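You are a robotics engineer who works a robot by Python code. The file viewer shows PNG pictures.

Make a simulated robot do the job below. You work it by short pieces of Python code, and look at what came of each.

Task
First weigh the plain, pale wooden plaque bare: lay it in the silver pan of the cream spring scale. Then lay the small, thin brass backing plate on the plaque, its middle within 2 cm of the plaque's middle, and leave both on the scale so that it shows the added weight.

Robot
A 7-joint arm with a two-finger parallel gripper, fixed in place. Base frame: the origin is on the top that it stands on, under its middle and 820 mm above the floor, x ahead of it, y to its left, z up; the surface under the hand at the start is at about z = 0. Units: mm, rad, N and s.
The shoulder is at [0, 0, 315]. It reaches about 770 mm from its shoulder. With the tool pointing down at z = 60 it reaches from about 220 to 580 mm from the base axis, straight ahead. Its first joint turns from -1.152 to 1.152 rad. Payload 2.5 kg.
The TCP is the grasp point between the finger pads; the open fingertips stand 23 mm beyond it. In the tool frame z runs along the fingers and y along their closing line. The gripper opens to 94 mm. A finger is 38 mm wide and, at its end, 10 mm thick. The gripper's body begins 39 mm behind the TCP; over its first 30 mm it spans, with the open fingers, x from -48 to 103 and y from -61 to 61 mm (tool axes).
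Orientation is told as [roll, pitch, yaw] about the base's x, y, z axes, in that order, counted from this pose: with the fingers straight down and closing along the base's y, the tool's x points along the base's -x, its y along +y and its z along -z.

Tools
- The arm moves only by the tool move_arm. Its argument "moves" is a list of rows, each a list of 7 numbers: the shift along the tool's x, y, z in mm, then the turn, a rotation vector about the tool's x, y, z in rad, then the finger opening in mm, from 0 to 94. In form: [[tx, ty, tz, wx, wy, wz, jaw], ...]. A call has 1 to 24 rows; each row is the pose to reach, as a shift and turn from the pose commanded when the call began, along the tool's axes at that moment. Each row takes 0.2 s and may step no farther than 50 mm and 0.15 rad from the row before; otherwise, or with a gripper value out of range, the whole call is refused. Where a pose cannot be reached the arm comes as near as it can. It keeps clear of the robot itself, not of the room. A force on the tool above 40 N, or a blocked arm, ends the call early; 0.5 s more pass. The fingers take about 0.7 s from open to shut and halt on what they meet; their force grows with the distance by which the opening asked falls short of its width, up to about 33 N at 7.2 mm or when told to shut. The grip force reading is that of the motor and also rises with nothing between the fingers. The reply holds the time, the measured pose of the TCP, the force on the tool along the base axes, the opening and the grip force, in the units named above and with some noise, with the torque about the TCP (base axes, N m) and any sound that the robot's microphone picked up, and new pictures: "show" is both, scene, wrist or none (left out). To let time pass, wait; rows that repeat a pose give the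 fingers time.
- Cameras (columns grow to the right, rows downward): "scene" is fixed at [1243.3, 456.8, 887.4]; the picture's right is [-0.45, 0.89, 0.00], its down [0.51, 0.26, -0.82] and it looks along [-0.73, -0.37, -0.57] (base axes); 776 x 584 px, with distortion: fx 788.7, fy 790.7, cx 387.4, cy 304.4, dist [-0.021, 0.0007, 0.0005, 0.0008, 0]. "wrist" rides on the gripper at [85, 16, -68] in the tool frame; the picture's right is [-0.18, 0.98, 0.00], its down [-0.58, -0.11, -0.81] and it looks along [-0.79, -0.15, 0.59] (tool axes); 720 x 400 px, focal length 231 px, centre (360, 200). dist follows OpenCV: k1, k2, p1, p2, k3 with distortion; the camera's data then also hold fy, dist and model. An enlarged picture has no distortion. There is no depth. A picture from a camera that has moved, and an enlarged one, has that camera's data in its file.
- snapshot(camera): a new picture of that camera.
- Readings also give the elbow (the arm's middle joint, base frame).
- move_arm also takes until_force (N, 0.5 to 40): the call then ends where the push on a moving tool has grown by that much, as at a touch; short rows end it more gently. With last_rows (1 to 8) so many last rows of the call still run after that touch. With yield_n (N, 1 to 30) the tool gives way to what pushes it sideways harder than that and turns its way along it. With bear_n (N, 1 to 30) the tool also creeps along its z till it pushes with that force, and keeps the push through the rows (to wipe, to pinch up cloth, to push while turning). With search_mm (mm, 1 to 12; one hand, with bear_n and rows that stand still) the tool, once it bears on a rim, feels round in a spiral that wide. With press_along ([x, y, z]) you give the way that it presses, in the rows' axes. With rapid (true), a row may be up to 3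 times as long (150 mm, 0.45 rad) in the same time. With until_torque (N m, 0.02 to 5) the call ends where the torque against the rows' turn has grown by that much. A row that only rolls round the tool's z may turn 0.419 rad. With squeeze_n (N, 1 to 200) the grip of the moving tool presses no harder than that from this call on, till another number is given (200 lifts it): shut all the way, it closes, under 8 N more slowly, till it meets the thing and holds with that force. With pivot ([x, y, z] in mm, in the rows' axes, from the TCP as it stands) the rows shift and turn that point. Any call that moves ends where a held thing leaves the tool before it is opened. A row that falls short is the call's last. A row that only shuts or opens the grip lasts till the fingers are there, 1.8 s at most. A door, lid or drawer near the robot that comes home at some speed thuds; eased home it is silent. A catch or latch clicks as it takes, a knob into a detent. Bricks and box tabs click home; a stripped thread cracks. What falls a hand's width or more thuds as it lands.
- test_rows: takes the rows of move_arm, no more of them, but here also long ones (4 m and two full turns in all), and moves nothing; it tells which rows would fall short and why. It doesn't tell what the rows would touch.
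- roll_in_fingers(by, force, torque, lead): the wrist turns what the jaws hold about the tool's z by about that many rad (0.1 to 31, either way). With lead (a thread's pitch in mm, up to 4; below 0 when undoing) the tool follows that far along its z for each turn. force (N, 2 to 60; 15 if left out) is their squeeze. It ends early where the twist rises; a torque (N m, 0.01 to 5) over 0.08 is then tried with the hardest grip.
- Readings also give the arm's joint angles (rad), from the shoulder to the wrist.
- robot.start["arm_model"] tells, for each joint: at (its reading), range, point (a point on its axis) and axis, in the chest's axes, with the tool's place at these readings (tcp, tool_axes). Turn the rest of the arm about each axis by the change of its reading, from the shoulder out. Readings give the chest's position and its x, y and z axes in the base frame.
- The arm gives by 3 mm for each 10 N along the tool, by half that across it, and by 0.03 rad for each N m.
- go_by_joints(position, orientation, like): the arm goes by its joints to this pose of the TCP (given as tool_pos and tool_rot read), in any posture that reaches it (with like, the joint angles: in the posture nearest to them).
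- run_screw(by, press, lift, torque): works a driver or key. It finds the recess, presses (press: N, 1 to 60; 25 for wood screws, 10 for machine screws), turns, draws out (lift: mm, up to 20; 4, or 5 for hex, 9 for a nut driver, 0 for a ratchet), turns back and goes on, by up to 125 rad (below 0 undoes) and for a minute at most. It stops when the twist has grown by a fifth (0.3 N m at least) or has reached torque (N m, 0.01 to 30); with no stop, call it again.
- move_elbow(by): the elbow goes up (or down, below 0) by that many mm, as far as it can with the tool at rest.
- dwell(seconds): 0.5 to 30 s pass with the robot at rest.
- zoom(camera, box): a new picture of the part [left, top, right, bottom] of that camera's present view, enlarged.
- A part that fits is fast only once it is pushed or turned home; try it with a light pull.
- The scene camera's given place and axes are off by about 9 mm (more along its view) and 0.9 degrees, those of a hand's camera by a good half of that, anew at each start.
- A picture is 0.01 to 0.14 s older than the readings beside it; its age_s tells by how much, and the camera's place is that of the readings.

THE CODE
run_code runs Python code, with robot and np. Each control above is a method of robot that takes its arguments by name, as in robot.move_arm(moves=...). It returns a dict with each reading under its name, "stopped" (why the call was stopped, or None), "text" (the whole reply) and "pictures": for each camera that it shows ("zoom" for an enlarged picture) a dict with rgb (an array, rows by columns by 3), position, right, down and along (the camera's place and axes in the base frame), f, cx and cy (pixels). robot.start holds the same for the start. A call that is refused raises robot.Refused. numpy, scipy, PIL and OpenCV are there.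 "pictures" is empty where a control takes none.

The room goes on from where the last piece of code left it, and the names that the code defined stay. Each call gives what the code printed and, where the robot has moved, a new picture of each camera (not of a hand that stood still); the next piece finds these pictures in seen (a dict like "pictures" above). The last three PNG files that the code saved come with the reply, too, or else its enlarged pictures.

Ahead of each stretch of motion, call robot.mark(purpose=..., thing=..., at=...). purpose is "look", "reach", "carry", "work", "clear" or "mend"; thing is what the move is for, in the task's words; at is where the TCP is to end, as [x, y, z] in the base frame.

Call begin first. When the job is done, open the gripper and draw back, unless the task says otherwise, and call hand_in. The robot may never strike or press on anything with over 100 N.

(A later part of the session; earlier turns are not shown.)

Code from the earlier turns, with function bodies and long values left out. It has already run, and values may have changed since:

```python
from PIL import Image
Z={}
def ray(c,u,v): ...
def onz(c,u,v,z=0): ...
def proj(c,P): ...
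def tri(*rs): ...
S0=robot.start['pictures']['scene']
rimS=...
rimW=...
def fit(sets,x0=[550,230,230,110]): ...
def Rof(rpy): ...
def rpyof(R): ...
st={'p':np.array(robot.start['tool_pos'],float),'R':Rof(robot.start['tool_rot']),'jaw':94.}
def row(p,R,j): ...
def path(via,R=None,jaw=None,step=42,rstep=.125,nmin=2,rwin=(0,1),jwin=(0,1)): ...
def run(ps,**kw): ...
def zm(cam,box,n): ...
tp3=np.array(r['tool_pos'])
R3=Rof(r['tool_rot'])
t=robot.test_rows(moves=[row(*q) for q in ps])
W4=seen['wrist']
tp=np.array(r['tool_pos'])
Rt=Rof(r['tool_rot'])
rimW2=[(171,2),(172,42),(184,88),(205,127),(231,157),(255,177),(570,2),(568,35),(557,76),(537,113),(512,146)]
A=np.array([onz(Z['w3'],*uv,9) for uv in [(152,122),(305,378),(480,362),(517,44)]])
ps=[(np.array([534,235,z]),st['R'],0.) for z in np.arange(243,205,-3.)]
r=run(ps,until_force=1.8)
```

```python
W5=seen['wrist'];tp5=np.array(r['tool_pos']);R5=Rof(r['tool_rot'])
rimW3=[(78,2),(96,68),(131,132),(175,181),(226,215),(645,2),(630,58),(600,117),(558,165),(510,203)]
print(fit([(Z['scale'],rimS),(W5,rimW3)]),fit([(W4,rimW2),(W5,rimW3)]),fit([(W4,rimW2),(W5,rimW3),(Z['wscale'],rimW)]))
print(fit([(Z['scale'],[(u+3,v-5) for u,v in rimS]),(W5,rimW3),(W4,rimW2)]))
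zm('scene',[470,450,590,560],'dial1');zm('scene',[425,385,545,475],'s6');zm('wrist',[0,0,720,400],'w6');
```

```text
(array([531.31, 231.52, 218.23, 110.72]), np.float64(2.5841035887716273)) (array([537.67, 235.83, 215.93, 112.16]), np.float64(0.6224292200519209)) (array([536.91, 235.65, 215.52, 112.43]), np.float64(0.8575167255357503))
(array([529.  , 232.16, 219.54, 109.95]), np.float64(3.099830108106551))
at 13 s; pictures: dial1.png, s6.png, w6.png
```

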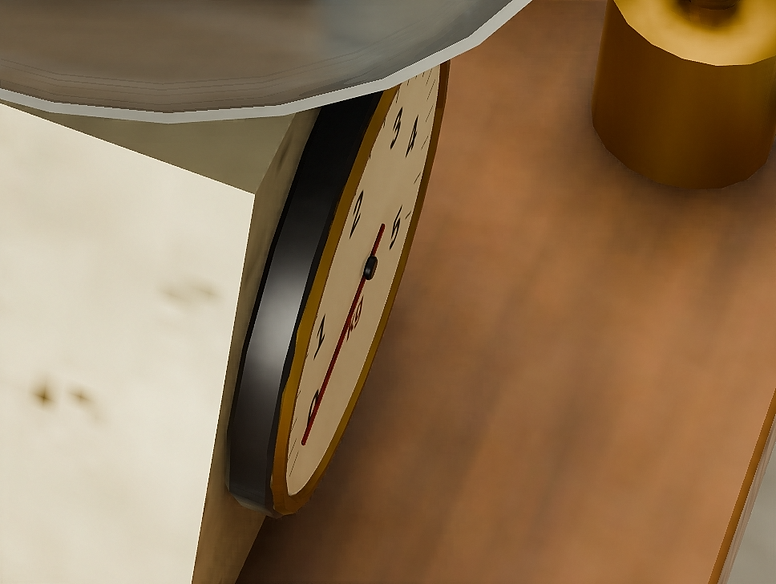

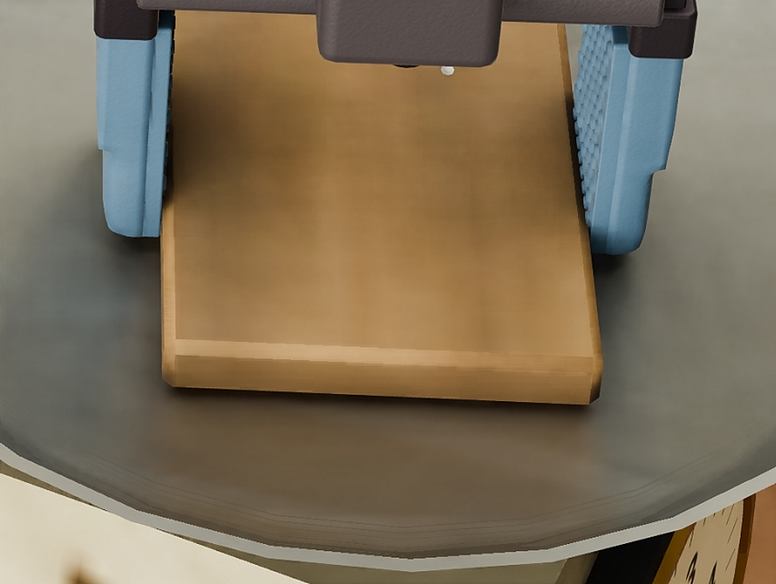

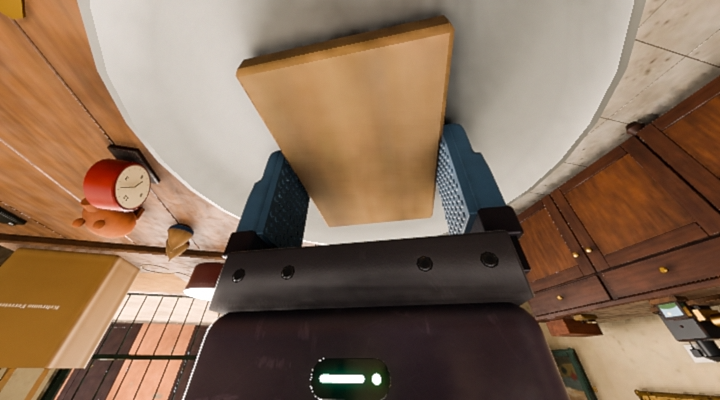

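```python
st['p']=np.array([534,235,240.]);st['R']=Rof([0,0,.41])
robot.mark(purpose='clear',thing='wooden plaque',at=[533,233,290])
r=run([(st['p'],st['R'],94.)])
r=run(path([[533,233,290]],step=25))
zm('scene',[470,450,590,560],'dial2');zm('scene',[425,365,545,455],'s7');zm('wrist',[170,0,550,210],'w7');tp7=np.array(r['tool_pos']);R7=Rof(r['tool_rot'])
```

```text
time_s: 13.5
tool_pos: [535.4, 234.3, 239.2]
tool_rot: [0.004, 0.0, 0.413]
force: [0.9, -1.0, -0.7]
mean force: [0.15, 0.22, 0.11]
ft_torque: [0.0, 0.01, -0.01]
finger_gap: 93.8
grip_force: 0.0
joint angles: [-0.356, 1.133, 0.197, 0.562, -0.176, 1.457, 0.051]
elbow: [265.9, 105.7, 419.9]
joints allow a turn about the tool's z of: [3.142, -3.142]
chest position: [0.5, -0.1, 314.4]
chest axes: [[1.0, 0.0, 0.0], [0.0, 1.0, 0.0], [0.0, 0.0, 1.0]]
time_s: 14.6
tool_pos: [533.3, 231.7, 290.0]
tool_rot: [0.002, 0.0, 0.413]
force: [-0.4, -0.5, 0.1]
ft_torque: [0.01, -0.01, 0.01]
finger_gap: 93.8
grip_force: 0.0
joint angles: [-0.372, 1.14, 0.195, 0.379, -0.175, 1.63, 0.031]
elbow: [262.0, 106.4, 414.9]
joints allow a turn about the tool's z of: [2.967, -2.967]
chest position: [0.5, -0.1, 314.4]
chest axes: [[1.0, 0.0, 0.0], [0.0, 1.0, 0.0], [0.0, 0.0, 1.0]]
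at 15 s; pictures: scene, wrist, dial2.png, s7.png, w7.png
```

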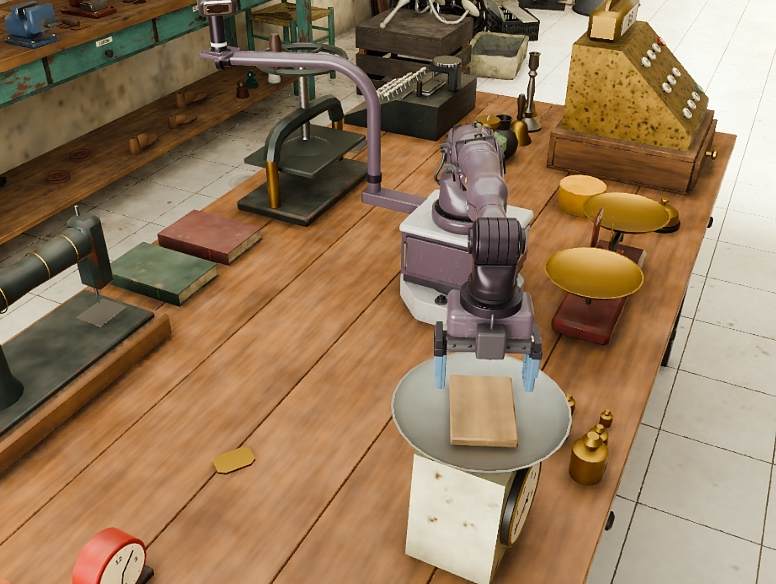

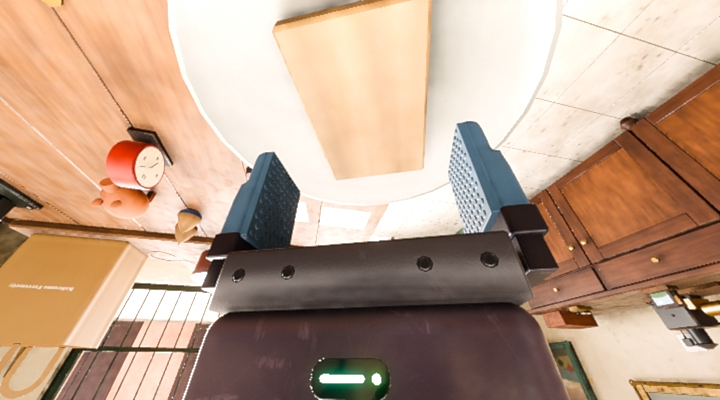

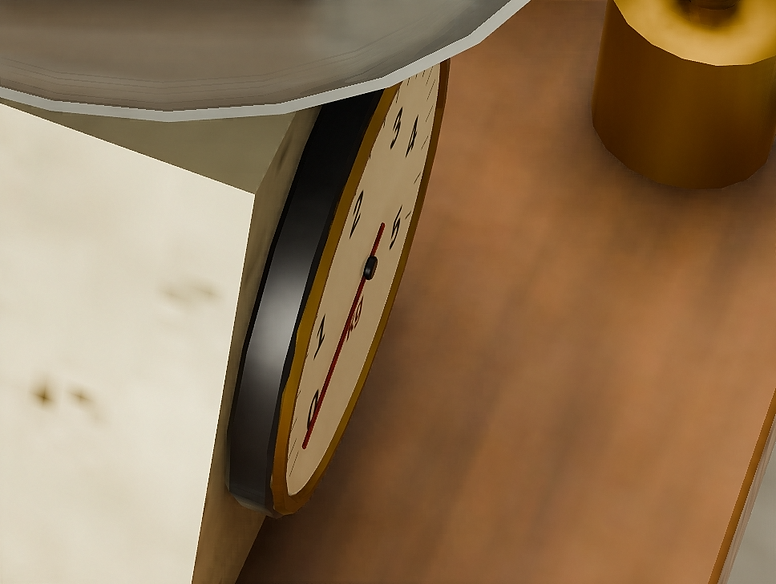

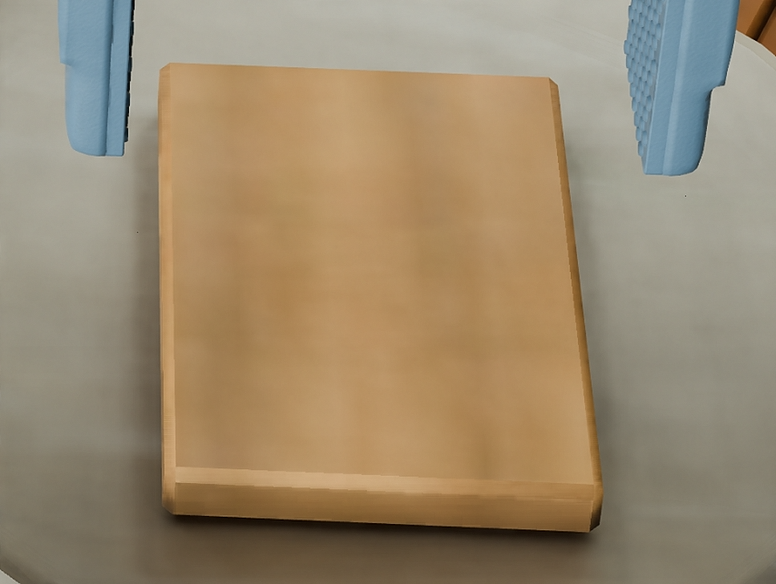

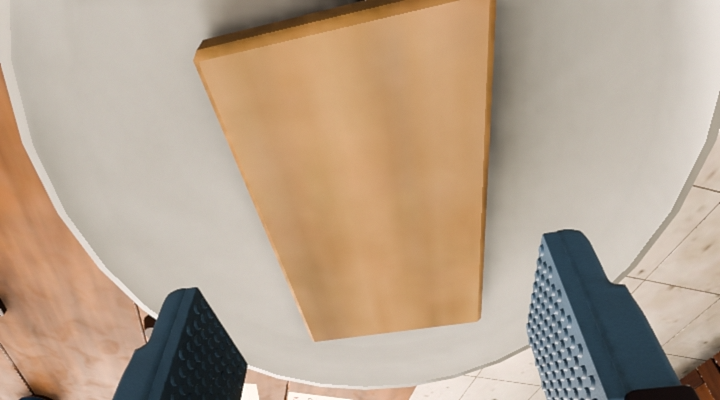

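```python
print('sewing',onz(S0,170,335,0),onz(S0,0,470,0),'clock',onz(S0,150,578,0))
ps=path([[520,110,305],[545,-70,235],[574,-128,72]],Rof([0,-.02,-.6]),jaw=62,step=42,jwin=(.15,.8))
print(len(ps));print(np.array([[*q[0],np.hypot(q[0][0]-535,q[0][1]-234),q[2]] for q in ps]))
t=robot.test_rows(moves=[row(*q) for q in ps]);print(t['text'])
if 'every row' in t['text']:
    robot.mark(purpose='reach',thing='brass backing plate',at=[574,-128,72])
    r=run(ps)
    tp8=np.array(r['tool_pos']);R8=Rof(r['tool_rot'])
    zm('scene',[165,385,295,485],'s8');zm('wrist',[230,10,510,170],'w8');zm('scene',[470,450,590,560],'dial3')
```

```text
sewing [ 376.63 -433.95   -0.  ] [ 762.53 -445.1     0.  ] clock [ 808.47 -112.69    0.  ]
16
[[ 532.53  228.48  290.54    6.05   94.  ]
 [ 531.21  214.89  291.95   19.49   94.  ]
 [ 529.32  192.15  293.65   42.24   94.  ]
 [ 527.4   160.19  294.5    74.2    93.79]
 [ 526.38  119.25  292.59  115.07   89.53]
 [ 527.21   78.68  286.84  155.51   85.28]
 [ 530.18   39.08  276.74  194.98   81.02]
 [ 535.29    1.53  261.28  232.47   76.77]
 [ 541.49  -31.15  237.45  265.23   72.51]
 [ 548.14  -58.45  207.65  292.75   68.26]
 [ 554.97  -81.21  174.25  315.84   64.01]
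 [ 561.82 -100.38  138.67  335.45   62.  ]
 [ 567.17 -113.36  109.88  348.85   62.  ]
 [ 570.97 -121.75   88.94  357.57   62.  ]
 [ 573.24 -126.47   76.25  362.5    62.  ]
 [ 574.   -128.     72.    364.09   62.  ]]
every row is in reach
time_s: 18.1
tool_pos: [574.2, -129.7, 69.8]
tool_rot: [0.001, -0.016, -0.596]
force: [0.4, 0.7, -0.3]
ft_torque: [0.01, 0.03, -0.01]
finger_gap: 63.9
grip_force: 0.0
joint angles: [0.215, 1.407, -0.021, 0.578, 0.017, 1.143, 0.372]
elbow: [295.1, -63.6, 336.6]
joints allow a turn about the tool's z of: [2.793, -3.491]
chest position: [0.5, -0.1, 314.4]
chest axes: [[1.0, 0.0, 0.0], [0.0, 1.0, 0.0], [0.0, 0.0, 1.0]]
at 18 s; pictures: scene, wrist, s8.png, w8.png, dial3.png
```

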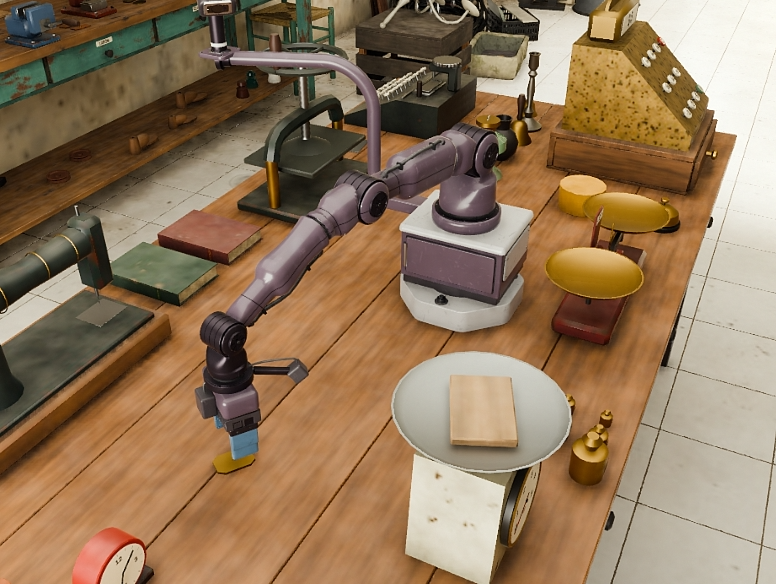

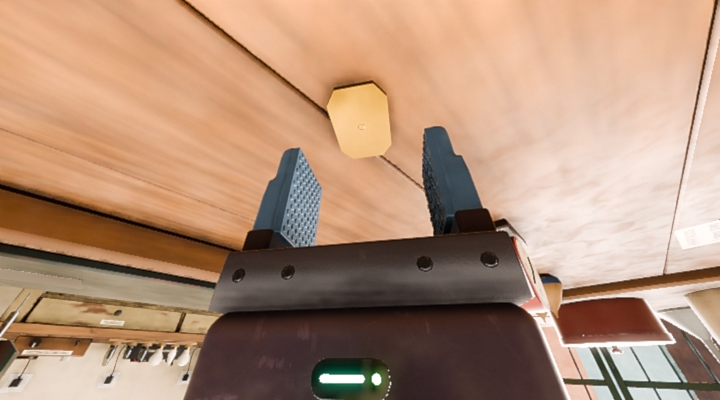

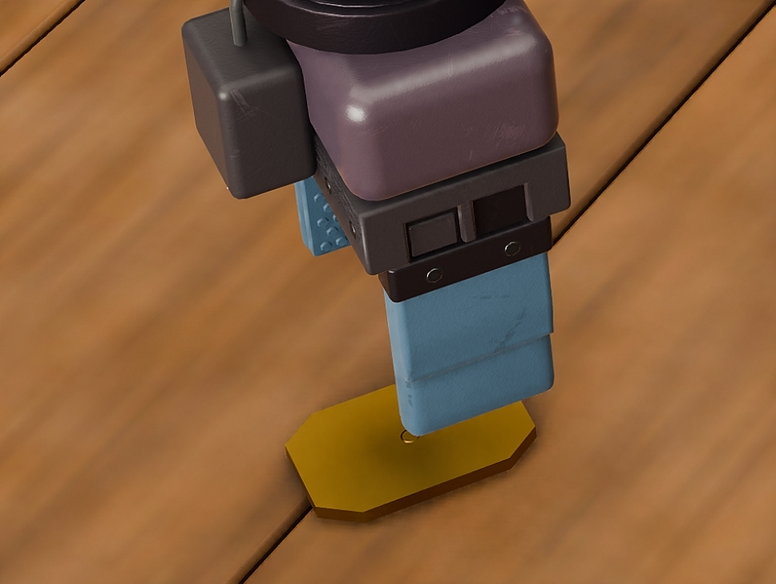

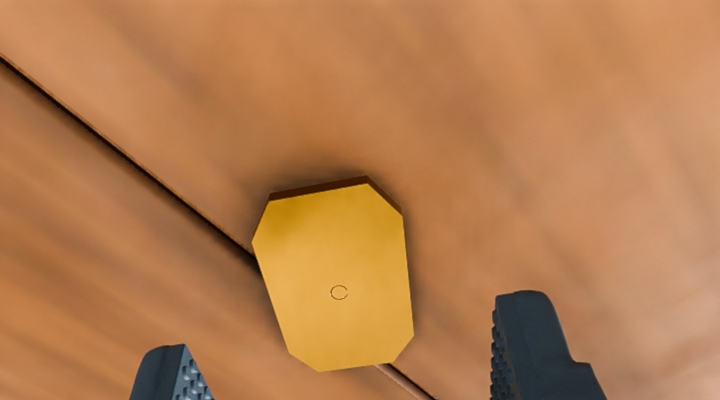

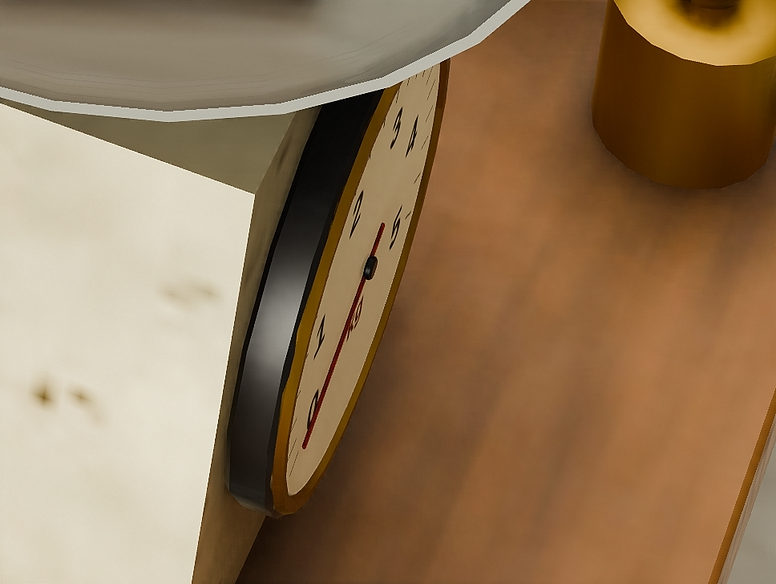

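```python
pw=[(269,201),(367,183),(402,216),(414,335),(394,362),(318,372),(289,352),(251,243)]
A=np.array([onz(Z['w8'],*uv,3.5) for uv in pw]);print(A,A.mean(0),onz(Z['w8'],339,292,3.5));print((A-tp8)@R8,((A-tp8)@R8).mean(0))
print(np.arctan2(*(A[3]-A[2])[1::-1]),np.arctan2(*(A[6]-A[7])[1::-1]))
for uv in [(185,344),(496,295)]: print((onz(Z['w8'],*uv,tp8[2]-23)-tp8)@R8)
for dx in (-19,19): print(proj(Z['s8'],tp8+R8@[dx,42,23]),proj(Z['s8'],tp8+R8@[dx,-32,23]))
print(proj(Z['plate'],[[613.4,-132.4,3],[613.4,-132.4,0]]))
for p,pit in [((574,-130,23),-.01),((576,-131.5,23),-.01),((578,-133,23),-.015)]:
    print(p,robot.test_rows(moves=[row(p,Rof([0,pit,-.6]),62)])['text'])
```

```text
[[ 553.79 -132.05    3.5 ]
 [ 567.24 -112.34    3.5 ]
 [ 579.44 -111.75    3.5 ]
 [ 611.36 -133.34    3.5 ]
 [ 615.56 -144.7     3.5 ]
 [ 601.61 -164.84    3.5 ]
 [ 589.33 -165.02    3.5 ]
 [ 557.72 -143.95    3.5 ]] [ 584.51 -138.5     3.5 ] [ 584.44 -138.48    3.5 ]
[[ 16.63 -13.47  66.03]
 [ 16.56  10.39  66.05]
 [  6.8   17.73  66.22]
 [-31.74  17.78  66.83]
 [-41.58  10.74  66.98]
 [-41.34 -13.76  66.96]
 [-31.28 -20.8   66.79]
 [  6.7  -21.11  66.18]] [-12.41  -1.56  66.51]
-0.5946035444687994 -0.5878015418953844
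[ 12.5  -29.55  22.77]
[12.93 33.25 22.83]
[[428.57 425.48]] [[329.65 245.2 ]]
[[571.11 373.83]] [[467.24 198.1 ]]
[[323.06 375.21]
 [324.7  384.99]]
(574, -130, 23) every row is in reach
(576, -131.5, 23) every row is in reach
(578, -133, 23) every row is in reach
at 18 s; pictures: scene, wrist
```

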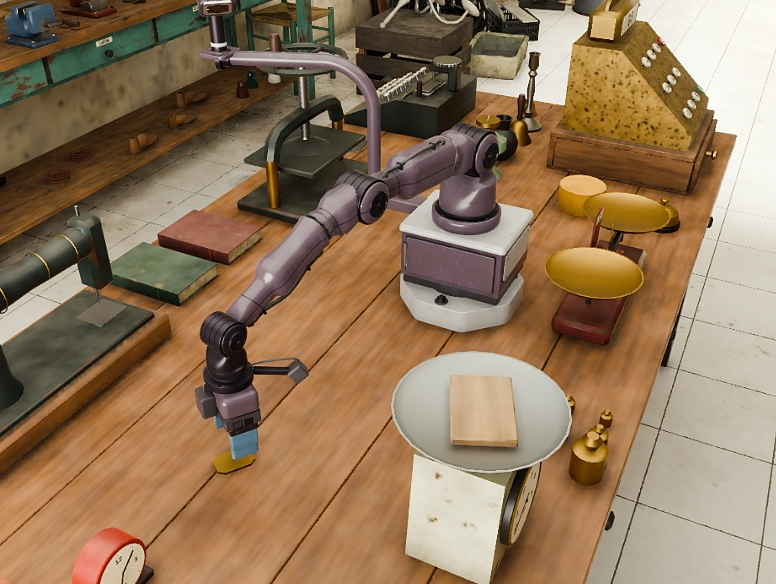

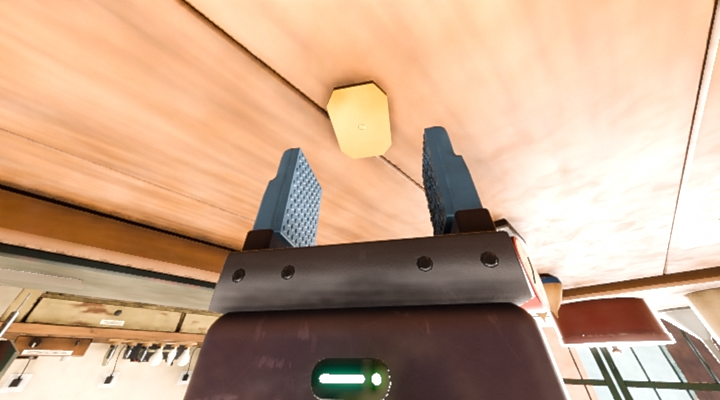

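```python
Rg=Rof([0,-.012,-.594]);g=np.array([575.3,-133.2])
ps=path([[*g,50],[*g,31]],Rg,step=16)
ps2=[(np.array([*g,z]),Rg,62.) for z in np.arange(29.5,20,-1.5)]
t=robot.test_rows(moves=[row(*q) for q in ps+ps2]);print(t['text'])
if 'every row' in t['text']:
    robot.mark(purpose='reach',thing='brass backing plate',at=[575.5,-134,23.5])
    r=run(ps)
    r=run(ps2,until_force=2.)
    zm('scene',[175,410,295,500],'s9');zm('wrist',[230,90,510,250],'w9')
```

```text
every row is in reach
time_s: 19.2
tool_pos: [575.9, -134.4, 31.1]
tool_rot: [0.001, -0.016, -0.596]
force: [0.1, 0.3, -0.5]
ft_torque: [0.01, 0.0, -0.02]
finger_gap: 63.9
grip_force: 0.1
joint angles: [0.223, 1.564, -0.021, 0.394, 0.017, 1.168, 0.368]
elbow: [295.1, -64.7, 288.9]
joints allow a turn about the tool's z of: [2.618, -3.316]
chest position: [0.5, -0.1, 314.4]
chest axes: [[1.0, 0.0, 0.0], [0.0, 1.0, 0.0], [0.0, 0.0, 1.0]]
time_s: 21.2
tool_pos: [575.6, -134.5, 23.6]
tool_rot: [0.001, -0.016, -0.596]
force: [0.2, 1.5, 0.8]
ft_torque: [0.04, 0.02, -0.02]
finger_gap: 63.9
grip_force: 0.1
joint angles: [0.223, 1.602, -0.021, 0.344, 0.017, 1.182, 0.368]
elbow: [292.4, -66.9, 280.4]
joints allow a turn about the tool's z of: [2.618, -3.316]
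chest position: [0.5, -0.1, 314.4]
chest axes: [[1.0, 0.0, 0.0], [0.0, 1.0, 0.0], [0.0, 0.0, 1.0]]
stopped in row 7: the force on the tool changed by as much as was asked; the commanded pose now lies on the row's line, as far along as the tool got
at 21 s; pictures: scene, wrist, s9.png, w9.png
```

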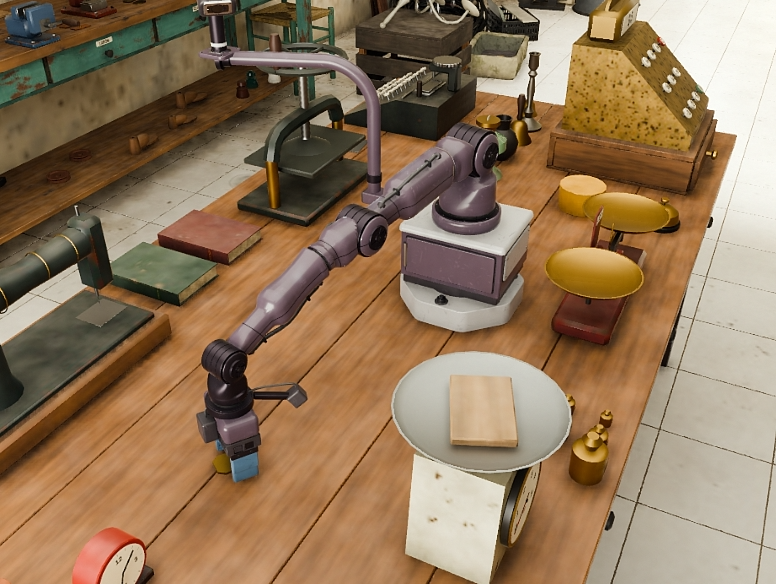

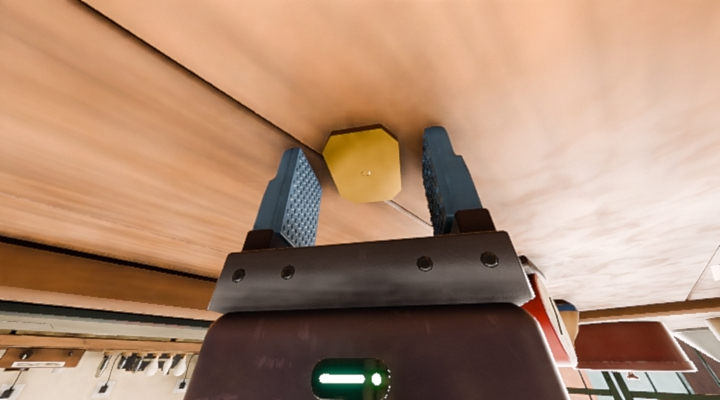

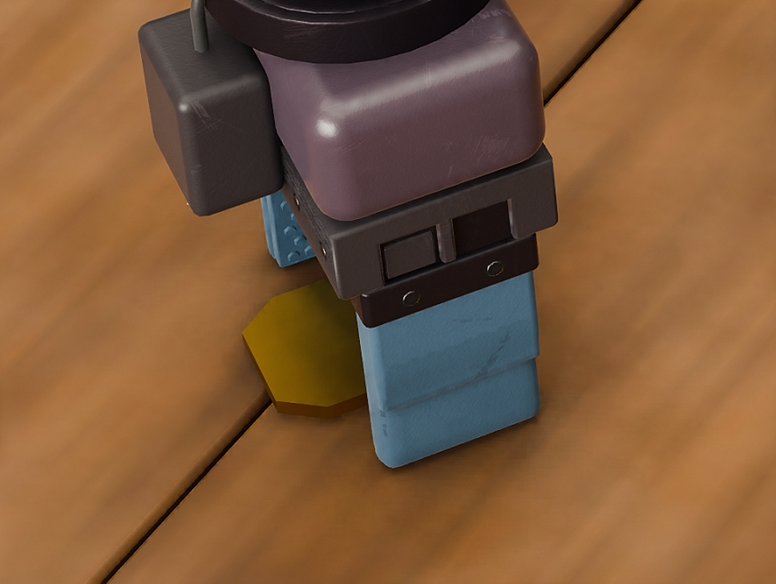

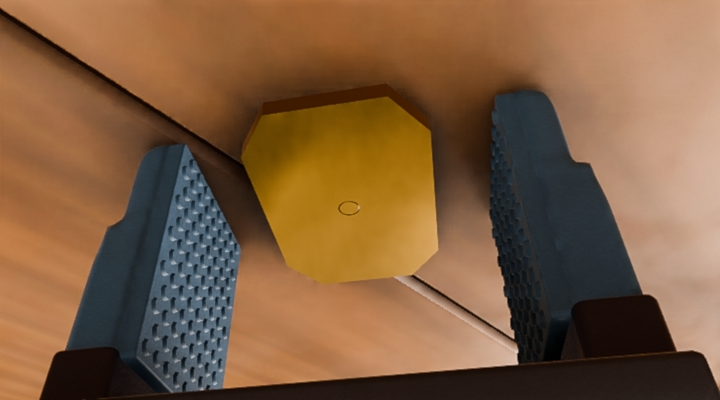

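```python
st['p']=np.array([*g,23.6]);st['R']=Rg
r=run([(st['p'],Rg,0.)],squeeze_n=20)
tp9=np.array(r['tool_pos']);R9=Rof(r['tool_rot'])
zm('scene',[175,410,295,500],'s10');zm('wrist',[230,90,510,250],'w10');
```

```text
time_s: 22.3
tool_pos: [575.8, -134.4, 23.9]
tool_rot: [-0.005, -0.012, -0.595]
force: [0.3, 0.2, -0.3]
mean force: [0.09, -0.2, 0.45]
ft_torque: [0.0, 0.0, 0.02]
finger_gap: 39.4
grip_force: 18.8
joint angles: [0.222, 1.627, -0.024, 0.293, 0.016, 1.213, 0.372]
elbow: [290.3, -65.2, 275.6]
joints allow a turn about the tool's z of: [2.618, -3.316]
chest position: [0.5, -0.1, 314.4]
chest axes: [[1.0, 0.0, 0.0], [0.0, 1.0, 0.0], [0.0, 0.0, 1.0]]
at 22 s; pictures: scene, wrist, s10.png, w10.png
```

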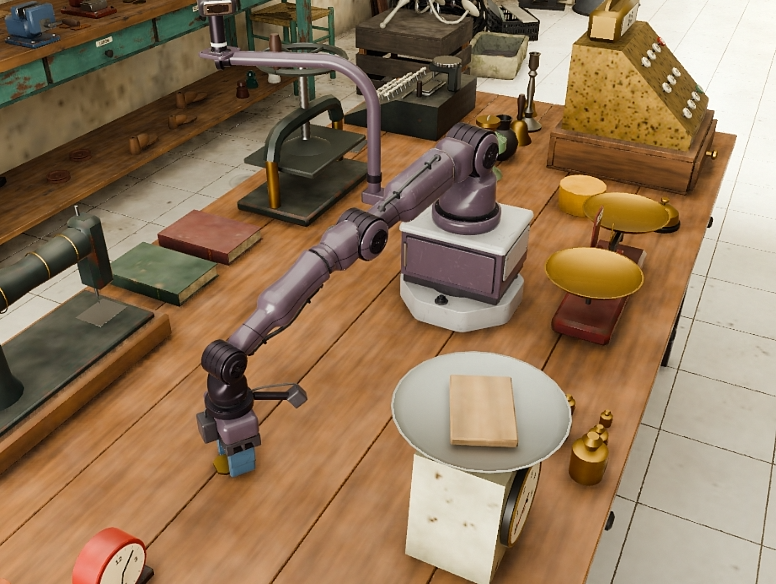

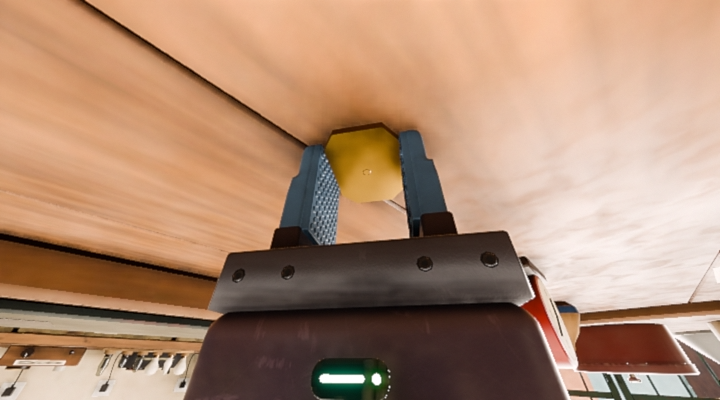

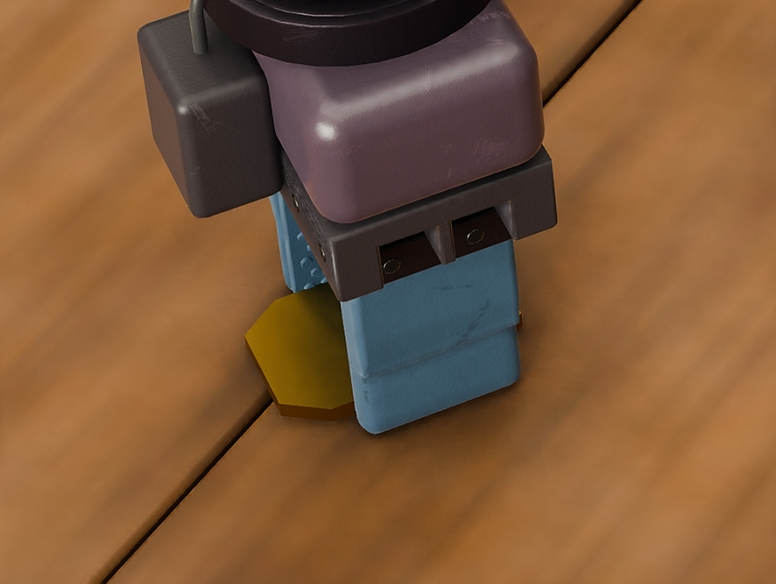

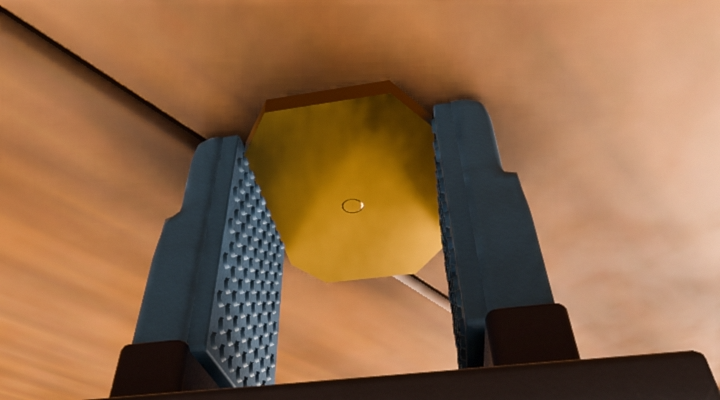

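```python
off=(onz(Z['w10'],352,206,4)-tp9)@R9;print('plate in tool',off)
Rp=Rof([0,-.012,.41])
tg=np.array([535.6,234.4,0])-Rp@np.array([off[0]+1,0,23]);tg[2]=270;print(tg)
ps=path([[571,-132,100],[530,-80,290],[510,130,315],tg],Rp,rwin=(.1,1),step=36)
print(len(ps));print(np.array([[*q[0],np.hypot(q[0][0]-535,q[0][1]-234)] for q in ps]))
t=robot.test_rows(moves=[row(*q) for q in ps]);print(t['text'])
if 'every row' in t['text']:
    robot.mark(purpose='carry',thing='brass backing plate',at=[float(x) for x in tg])
    r=run(ps)
    zm('scene',[415,350,555,455],'s11');zm('wrist',[170,10,550,240],'w11')
```

```text
plate in tool [-9.9   3.43 20.  ]
[527.19 230.74 270.  ]
23
[[ 575.14 -133.15   26.27  369.34]
 [ 574.63 -132.91   34.28  369.05]
 [ 573.59 -132.24   47.59  368.27]
 [ 571.8  -130.75   66.18  366.6 ]
 [ 568.98 -127.97   89.92  363.56]
 [ 564.83 -123.43  118.7   358.67]
 [ 559.12 -116.71  152.01  351.54]
 [ 552.65 -108.71  184.89  343.16]
 [ 545.64  -98.46  217.    332.63]
 [ 538.7   -81.99  246.37  316.02]
 [ 532.25  -58.61  270.7   292.62]
 [ 526.73  -29.54  288.19  263.67]
 [ 522.32    2.9   298.76  231.45]
 [ 518.96   36.8   303.72  197.85]
 [ 516.91   71.15  305.22  163.85]
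 [ 516.33  105.55  303.57  129.8 ]
 [ 517.25  139.65  298.77   96.01]
 [ 519.18  168.28  292.27   67.6 ]
 [ 521.51  191.23  285.39   44.85]
 [ 523.76  208.73  279.13   27.65]
 [ 525.6   221.03  274.2    16.02]
 [ 526.78  228.33  271.07    9.99]
 [ 527.19  230.74  270.      8.46]]
every row is in reach
time_s: 27.2
tool_pos: [527.1, 228.8, 268.6]
tool_rot: [-0.004, -0.013, 0.41]
force: [-0.4, 0.0, -1.7]
ft_torque: [-0.06, 0.06, -0.01]
finger_gap: 39.5
grip_force: 18.3
joint angles: [-0.353, 1.04, 0.182, 0.642, -0.161, 1.457, 0.052]
elbow: [251.2, 99.5, 444.7]
joints allow a turn about the tool's z of: [3.142, -3.142]
chest position: [0.5, -0.1, 314.4]
chest axes: [[1.0, 0.0, 0.0], [0.0, 1.0, 0.0], [0.0, 0.0, 1.0]]
at 27 s; pictures: scene, wrist, s11.png, w11.png
```

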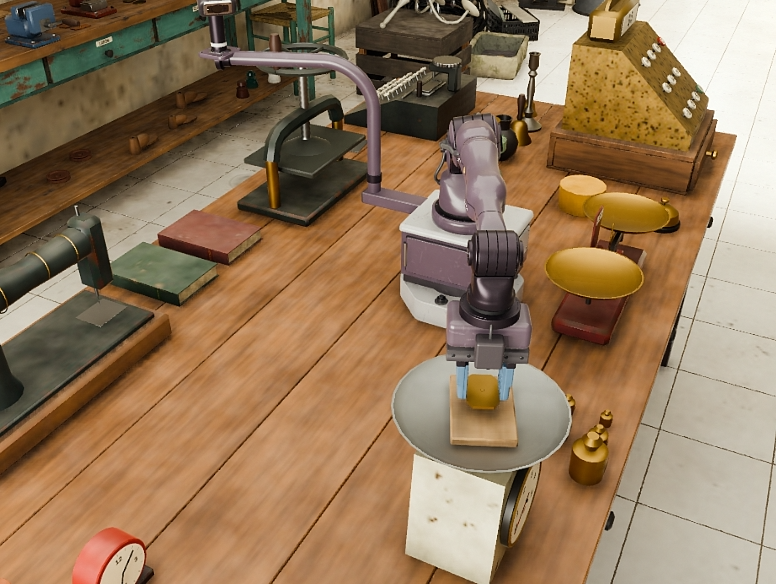

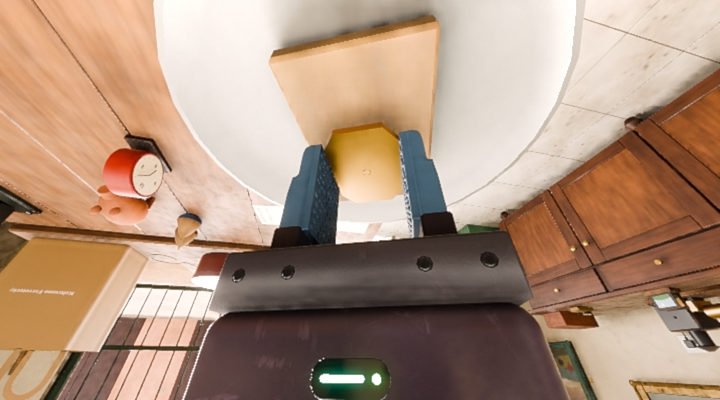

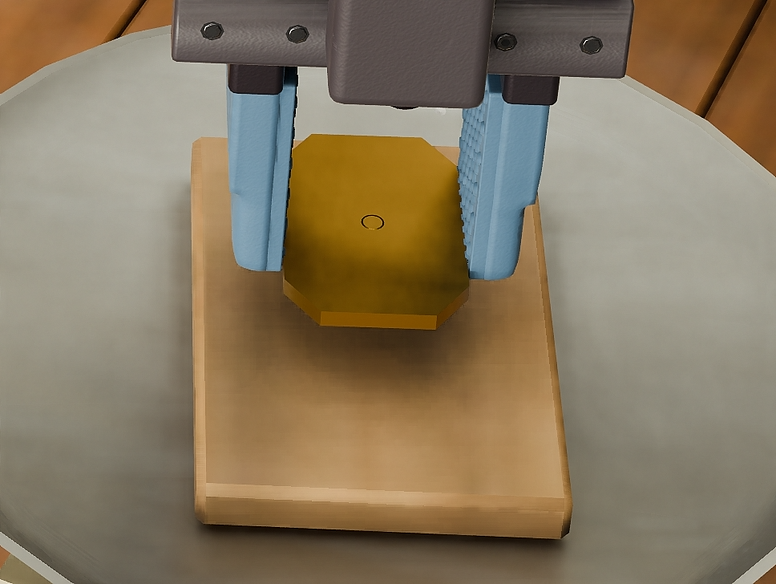

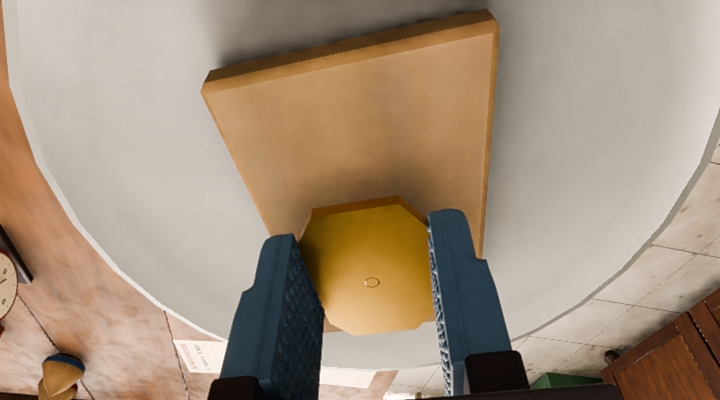

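```python
robot.mark(purpose='carry',thing='brass backing plate',at=[527.2,230.7,249])
ps=[(np.array([527.0,231.0,z]),Rp,0.) for z in [266,261,257,254,252,250,248,246,244,242,240]]
r=run(ps,until_force=1.8)
zm('scene',[425,365,545,455],'s12');
```

```text
time_s: 29.4
tool_pos: [528.0, 230.1, 248.5]
tool_rot: [-0.004, -0.013, 0.41]
force: [-0.1, -0.5, 0.4]
ft_torque: [-0.03, -0.01, 0.0]
finger_gap: 39.5
grip_force: 18.4
joint angles: [-0.351, 1.047, 0.18, 0.696, -0.161, 1.395, 0.058]
elbow: [253.1, 98.0, 442.7]
joints allow a turn about the tool's z of: [3.142, -3.142]
chest position: [0.5, -0.1, 314.4]
chest axes: [[1.0, 0.0, 0.0], [0.0, 1.0, 0.0], [0.0, 0.0, 1.0]]
stopped in row 9: the force on the tool changed by as much as was asked; the commanded pose now lies on the row's line, as far along as the tool got
at 29 s; pictures: scene, wrist, s12.png
```

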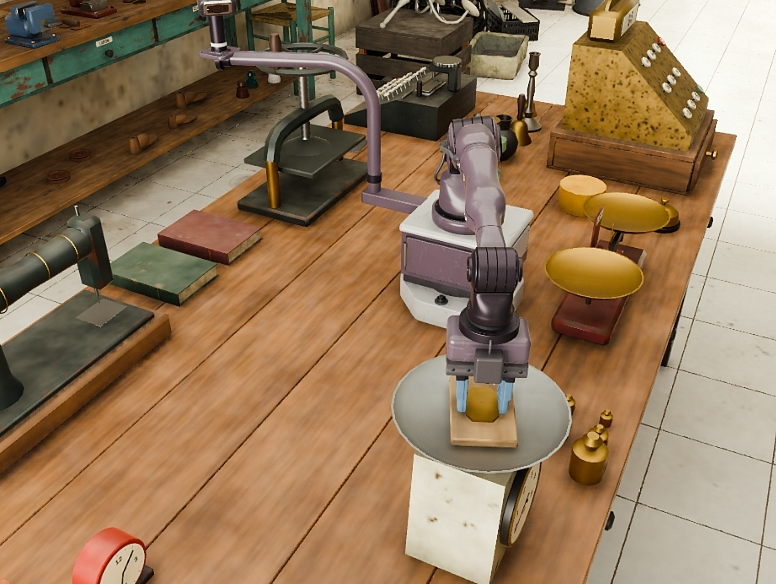

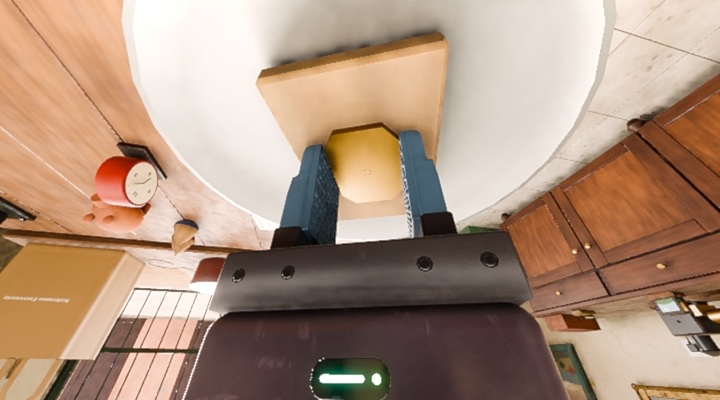

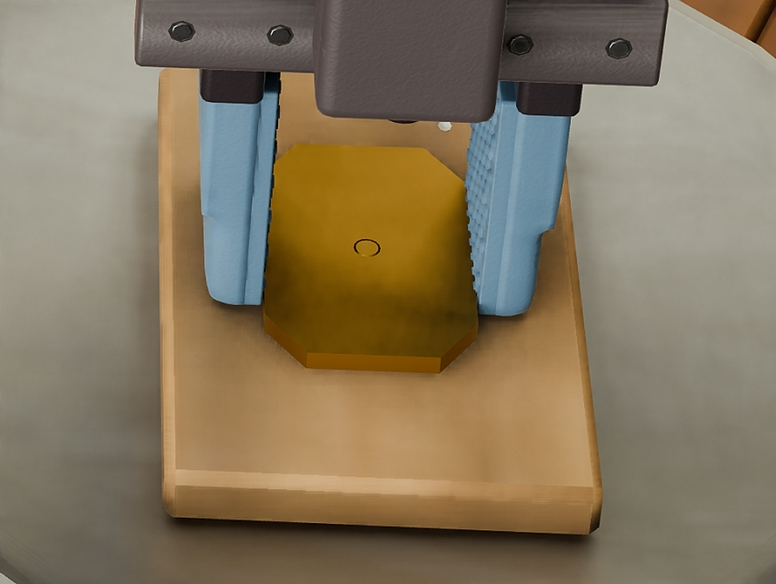

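```python
st['p']=np.array([527.,231.,248.5]);st['R']=Rp
robot.mark(purpose='clear',thing='brass backing plate',at=[450,150,380])
r=run([(st['p'],Rp,54.)])
r=run(path([[526,230,320],[450,150,380]],jaw=94,step=34,jwin=(.2,.9)))
zm('scene',[425,365,545,455],'s13');zm('scene',[470,450,590,560],'dial4')
im=np.hstack([Z[k]['rgb'][200:480,270:410] for k in ('dial0','dial3','dial4')]);Image.fromarray(im).resize((1050,700),Image.LANCZOS).save('dials.png')
```

```text
time_s: 30.1
tool_pos: [528.0, 230.1, 248.5]
tool_rot: [-0.004, -0.013, 0.41]
force: [-0.3, 0.8, -0.4]
mean force: [-0.14, -0.07, -0.17]
ft_torque: [-0.03, 0.03, 0.02]
finger_gap: 54.4
grip_force: 0.0
joint angles: [-0.351, 1.047, 0.18, 0.696, -0.161, 1.395, 0.058]
elbow: [253.1, 98.0, 442.7]
joints allow a turn about the tool's z of: [3.142, -3.142]
chest position: [0.5, -0.1, 314.4]
chest axes: [[1.0, 0.0, 0.0], [0.0, 1.0, 0.0], [0.0, 0.0, 1.0]]
time_s: 32.0
tool_pos: [449.8, 148.8, 378.6]
tool_rot: [-0.004, -0.008, 0.409]
force: [0.0, 0.6, 0.0]
ft_torque: [0.0, 0.03, -0.02]
finger_gap: 94.0
grip_force: 0.1
joint angles: [-0.199, 0.524, 0.195, 1.185, -0.101, 1.436, -0.026]
elbow: [168.8, 37.4, 561.0]
joints allow a turn about the tool's z of: [3.316, -3.316]
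chest position: [0.5, -0.1, 314.4]
chest axes: [[1.0, 0.0, 0.0], [0.0, 1.0, 0.0], [0.0, 0.0, 1.0]]
at 32 s; pictures: scene, wrist, s13.png, dial4.png, dials.png
```

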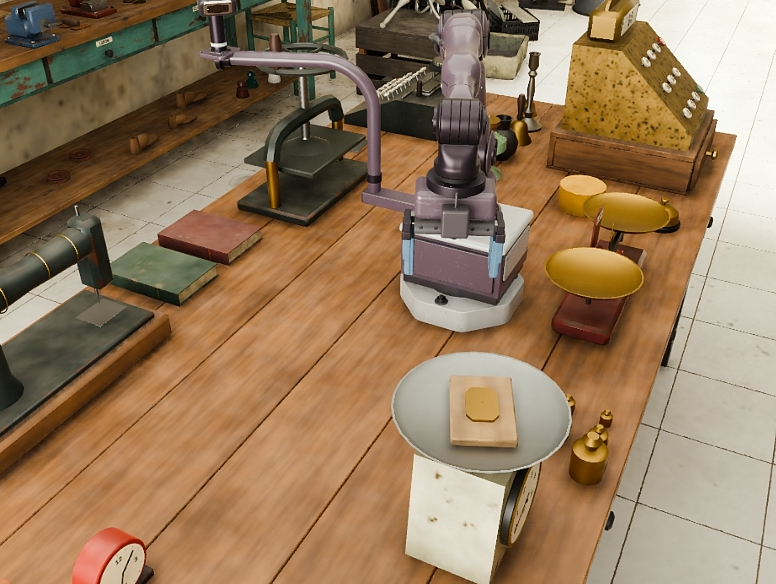

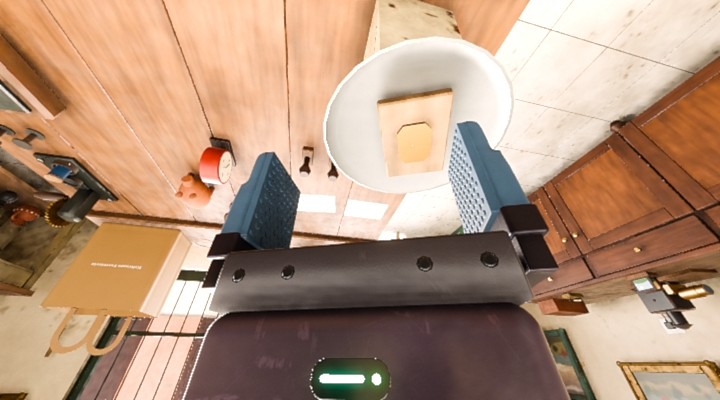

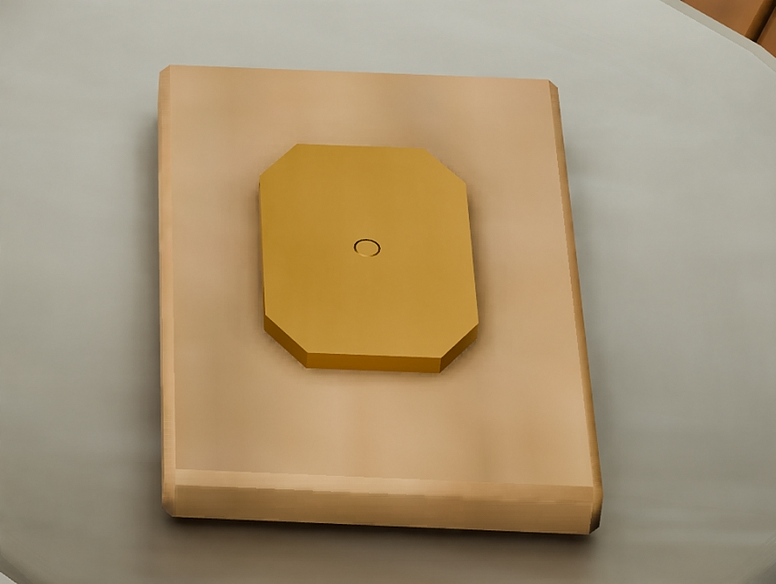

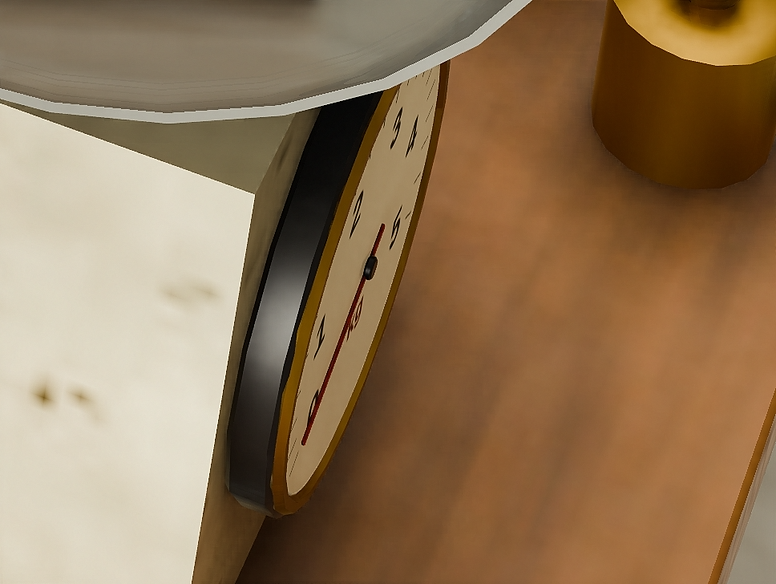

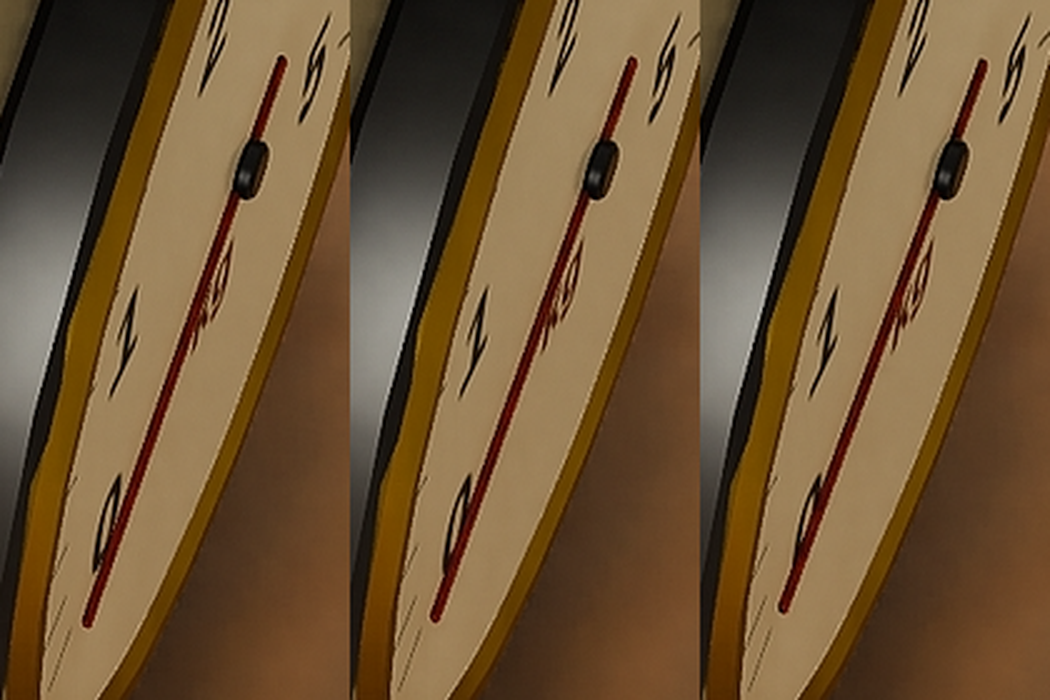

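```python
A=np.array([onz(Z['s13'],*uv,225) for uv in [(170,66),(549,80),(588,485),(177,470)]]).mean(0);B=onz(Z['s13'],367,248,229.3)
print(A,B,np.linalg.norm((A-B)[:2]))
```

```text
[537.23 233.52 225.  ] [537.43 232.65 229.3 ] 0.8961685438020122
at 32 s; pictures: none, as the robot has not moved
```

Request:
hand_in()

```text
Handed in.
```

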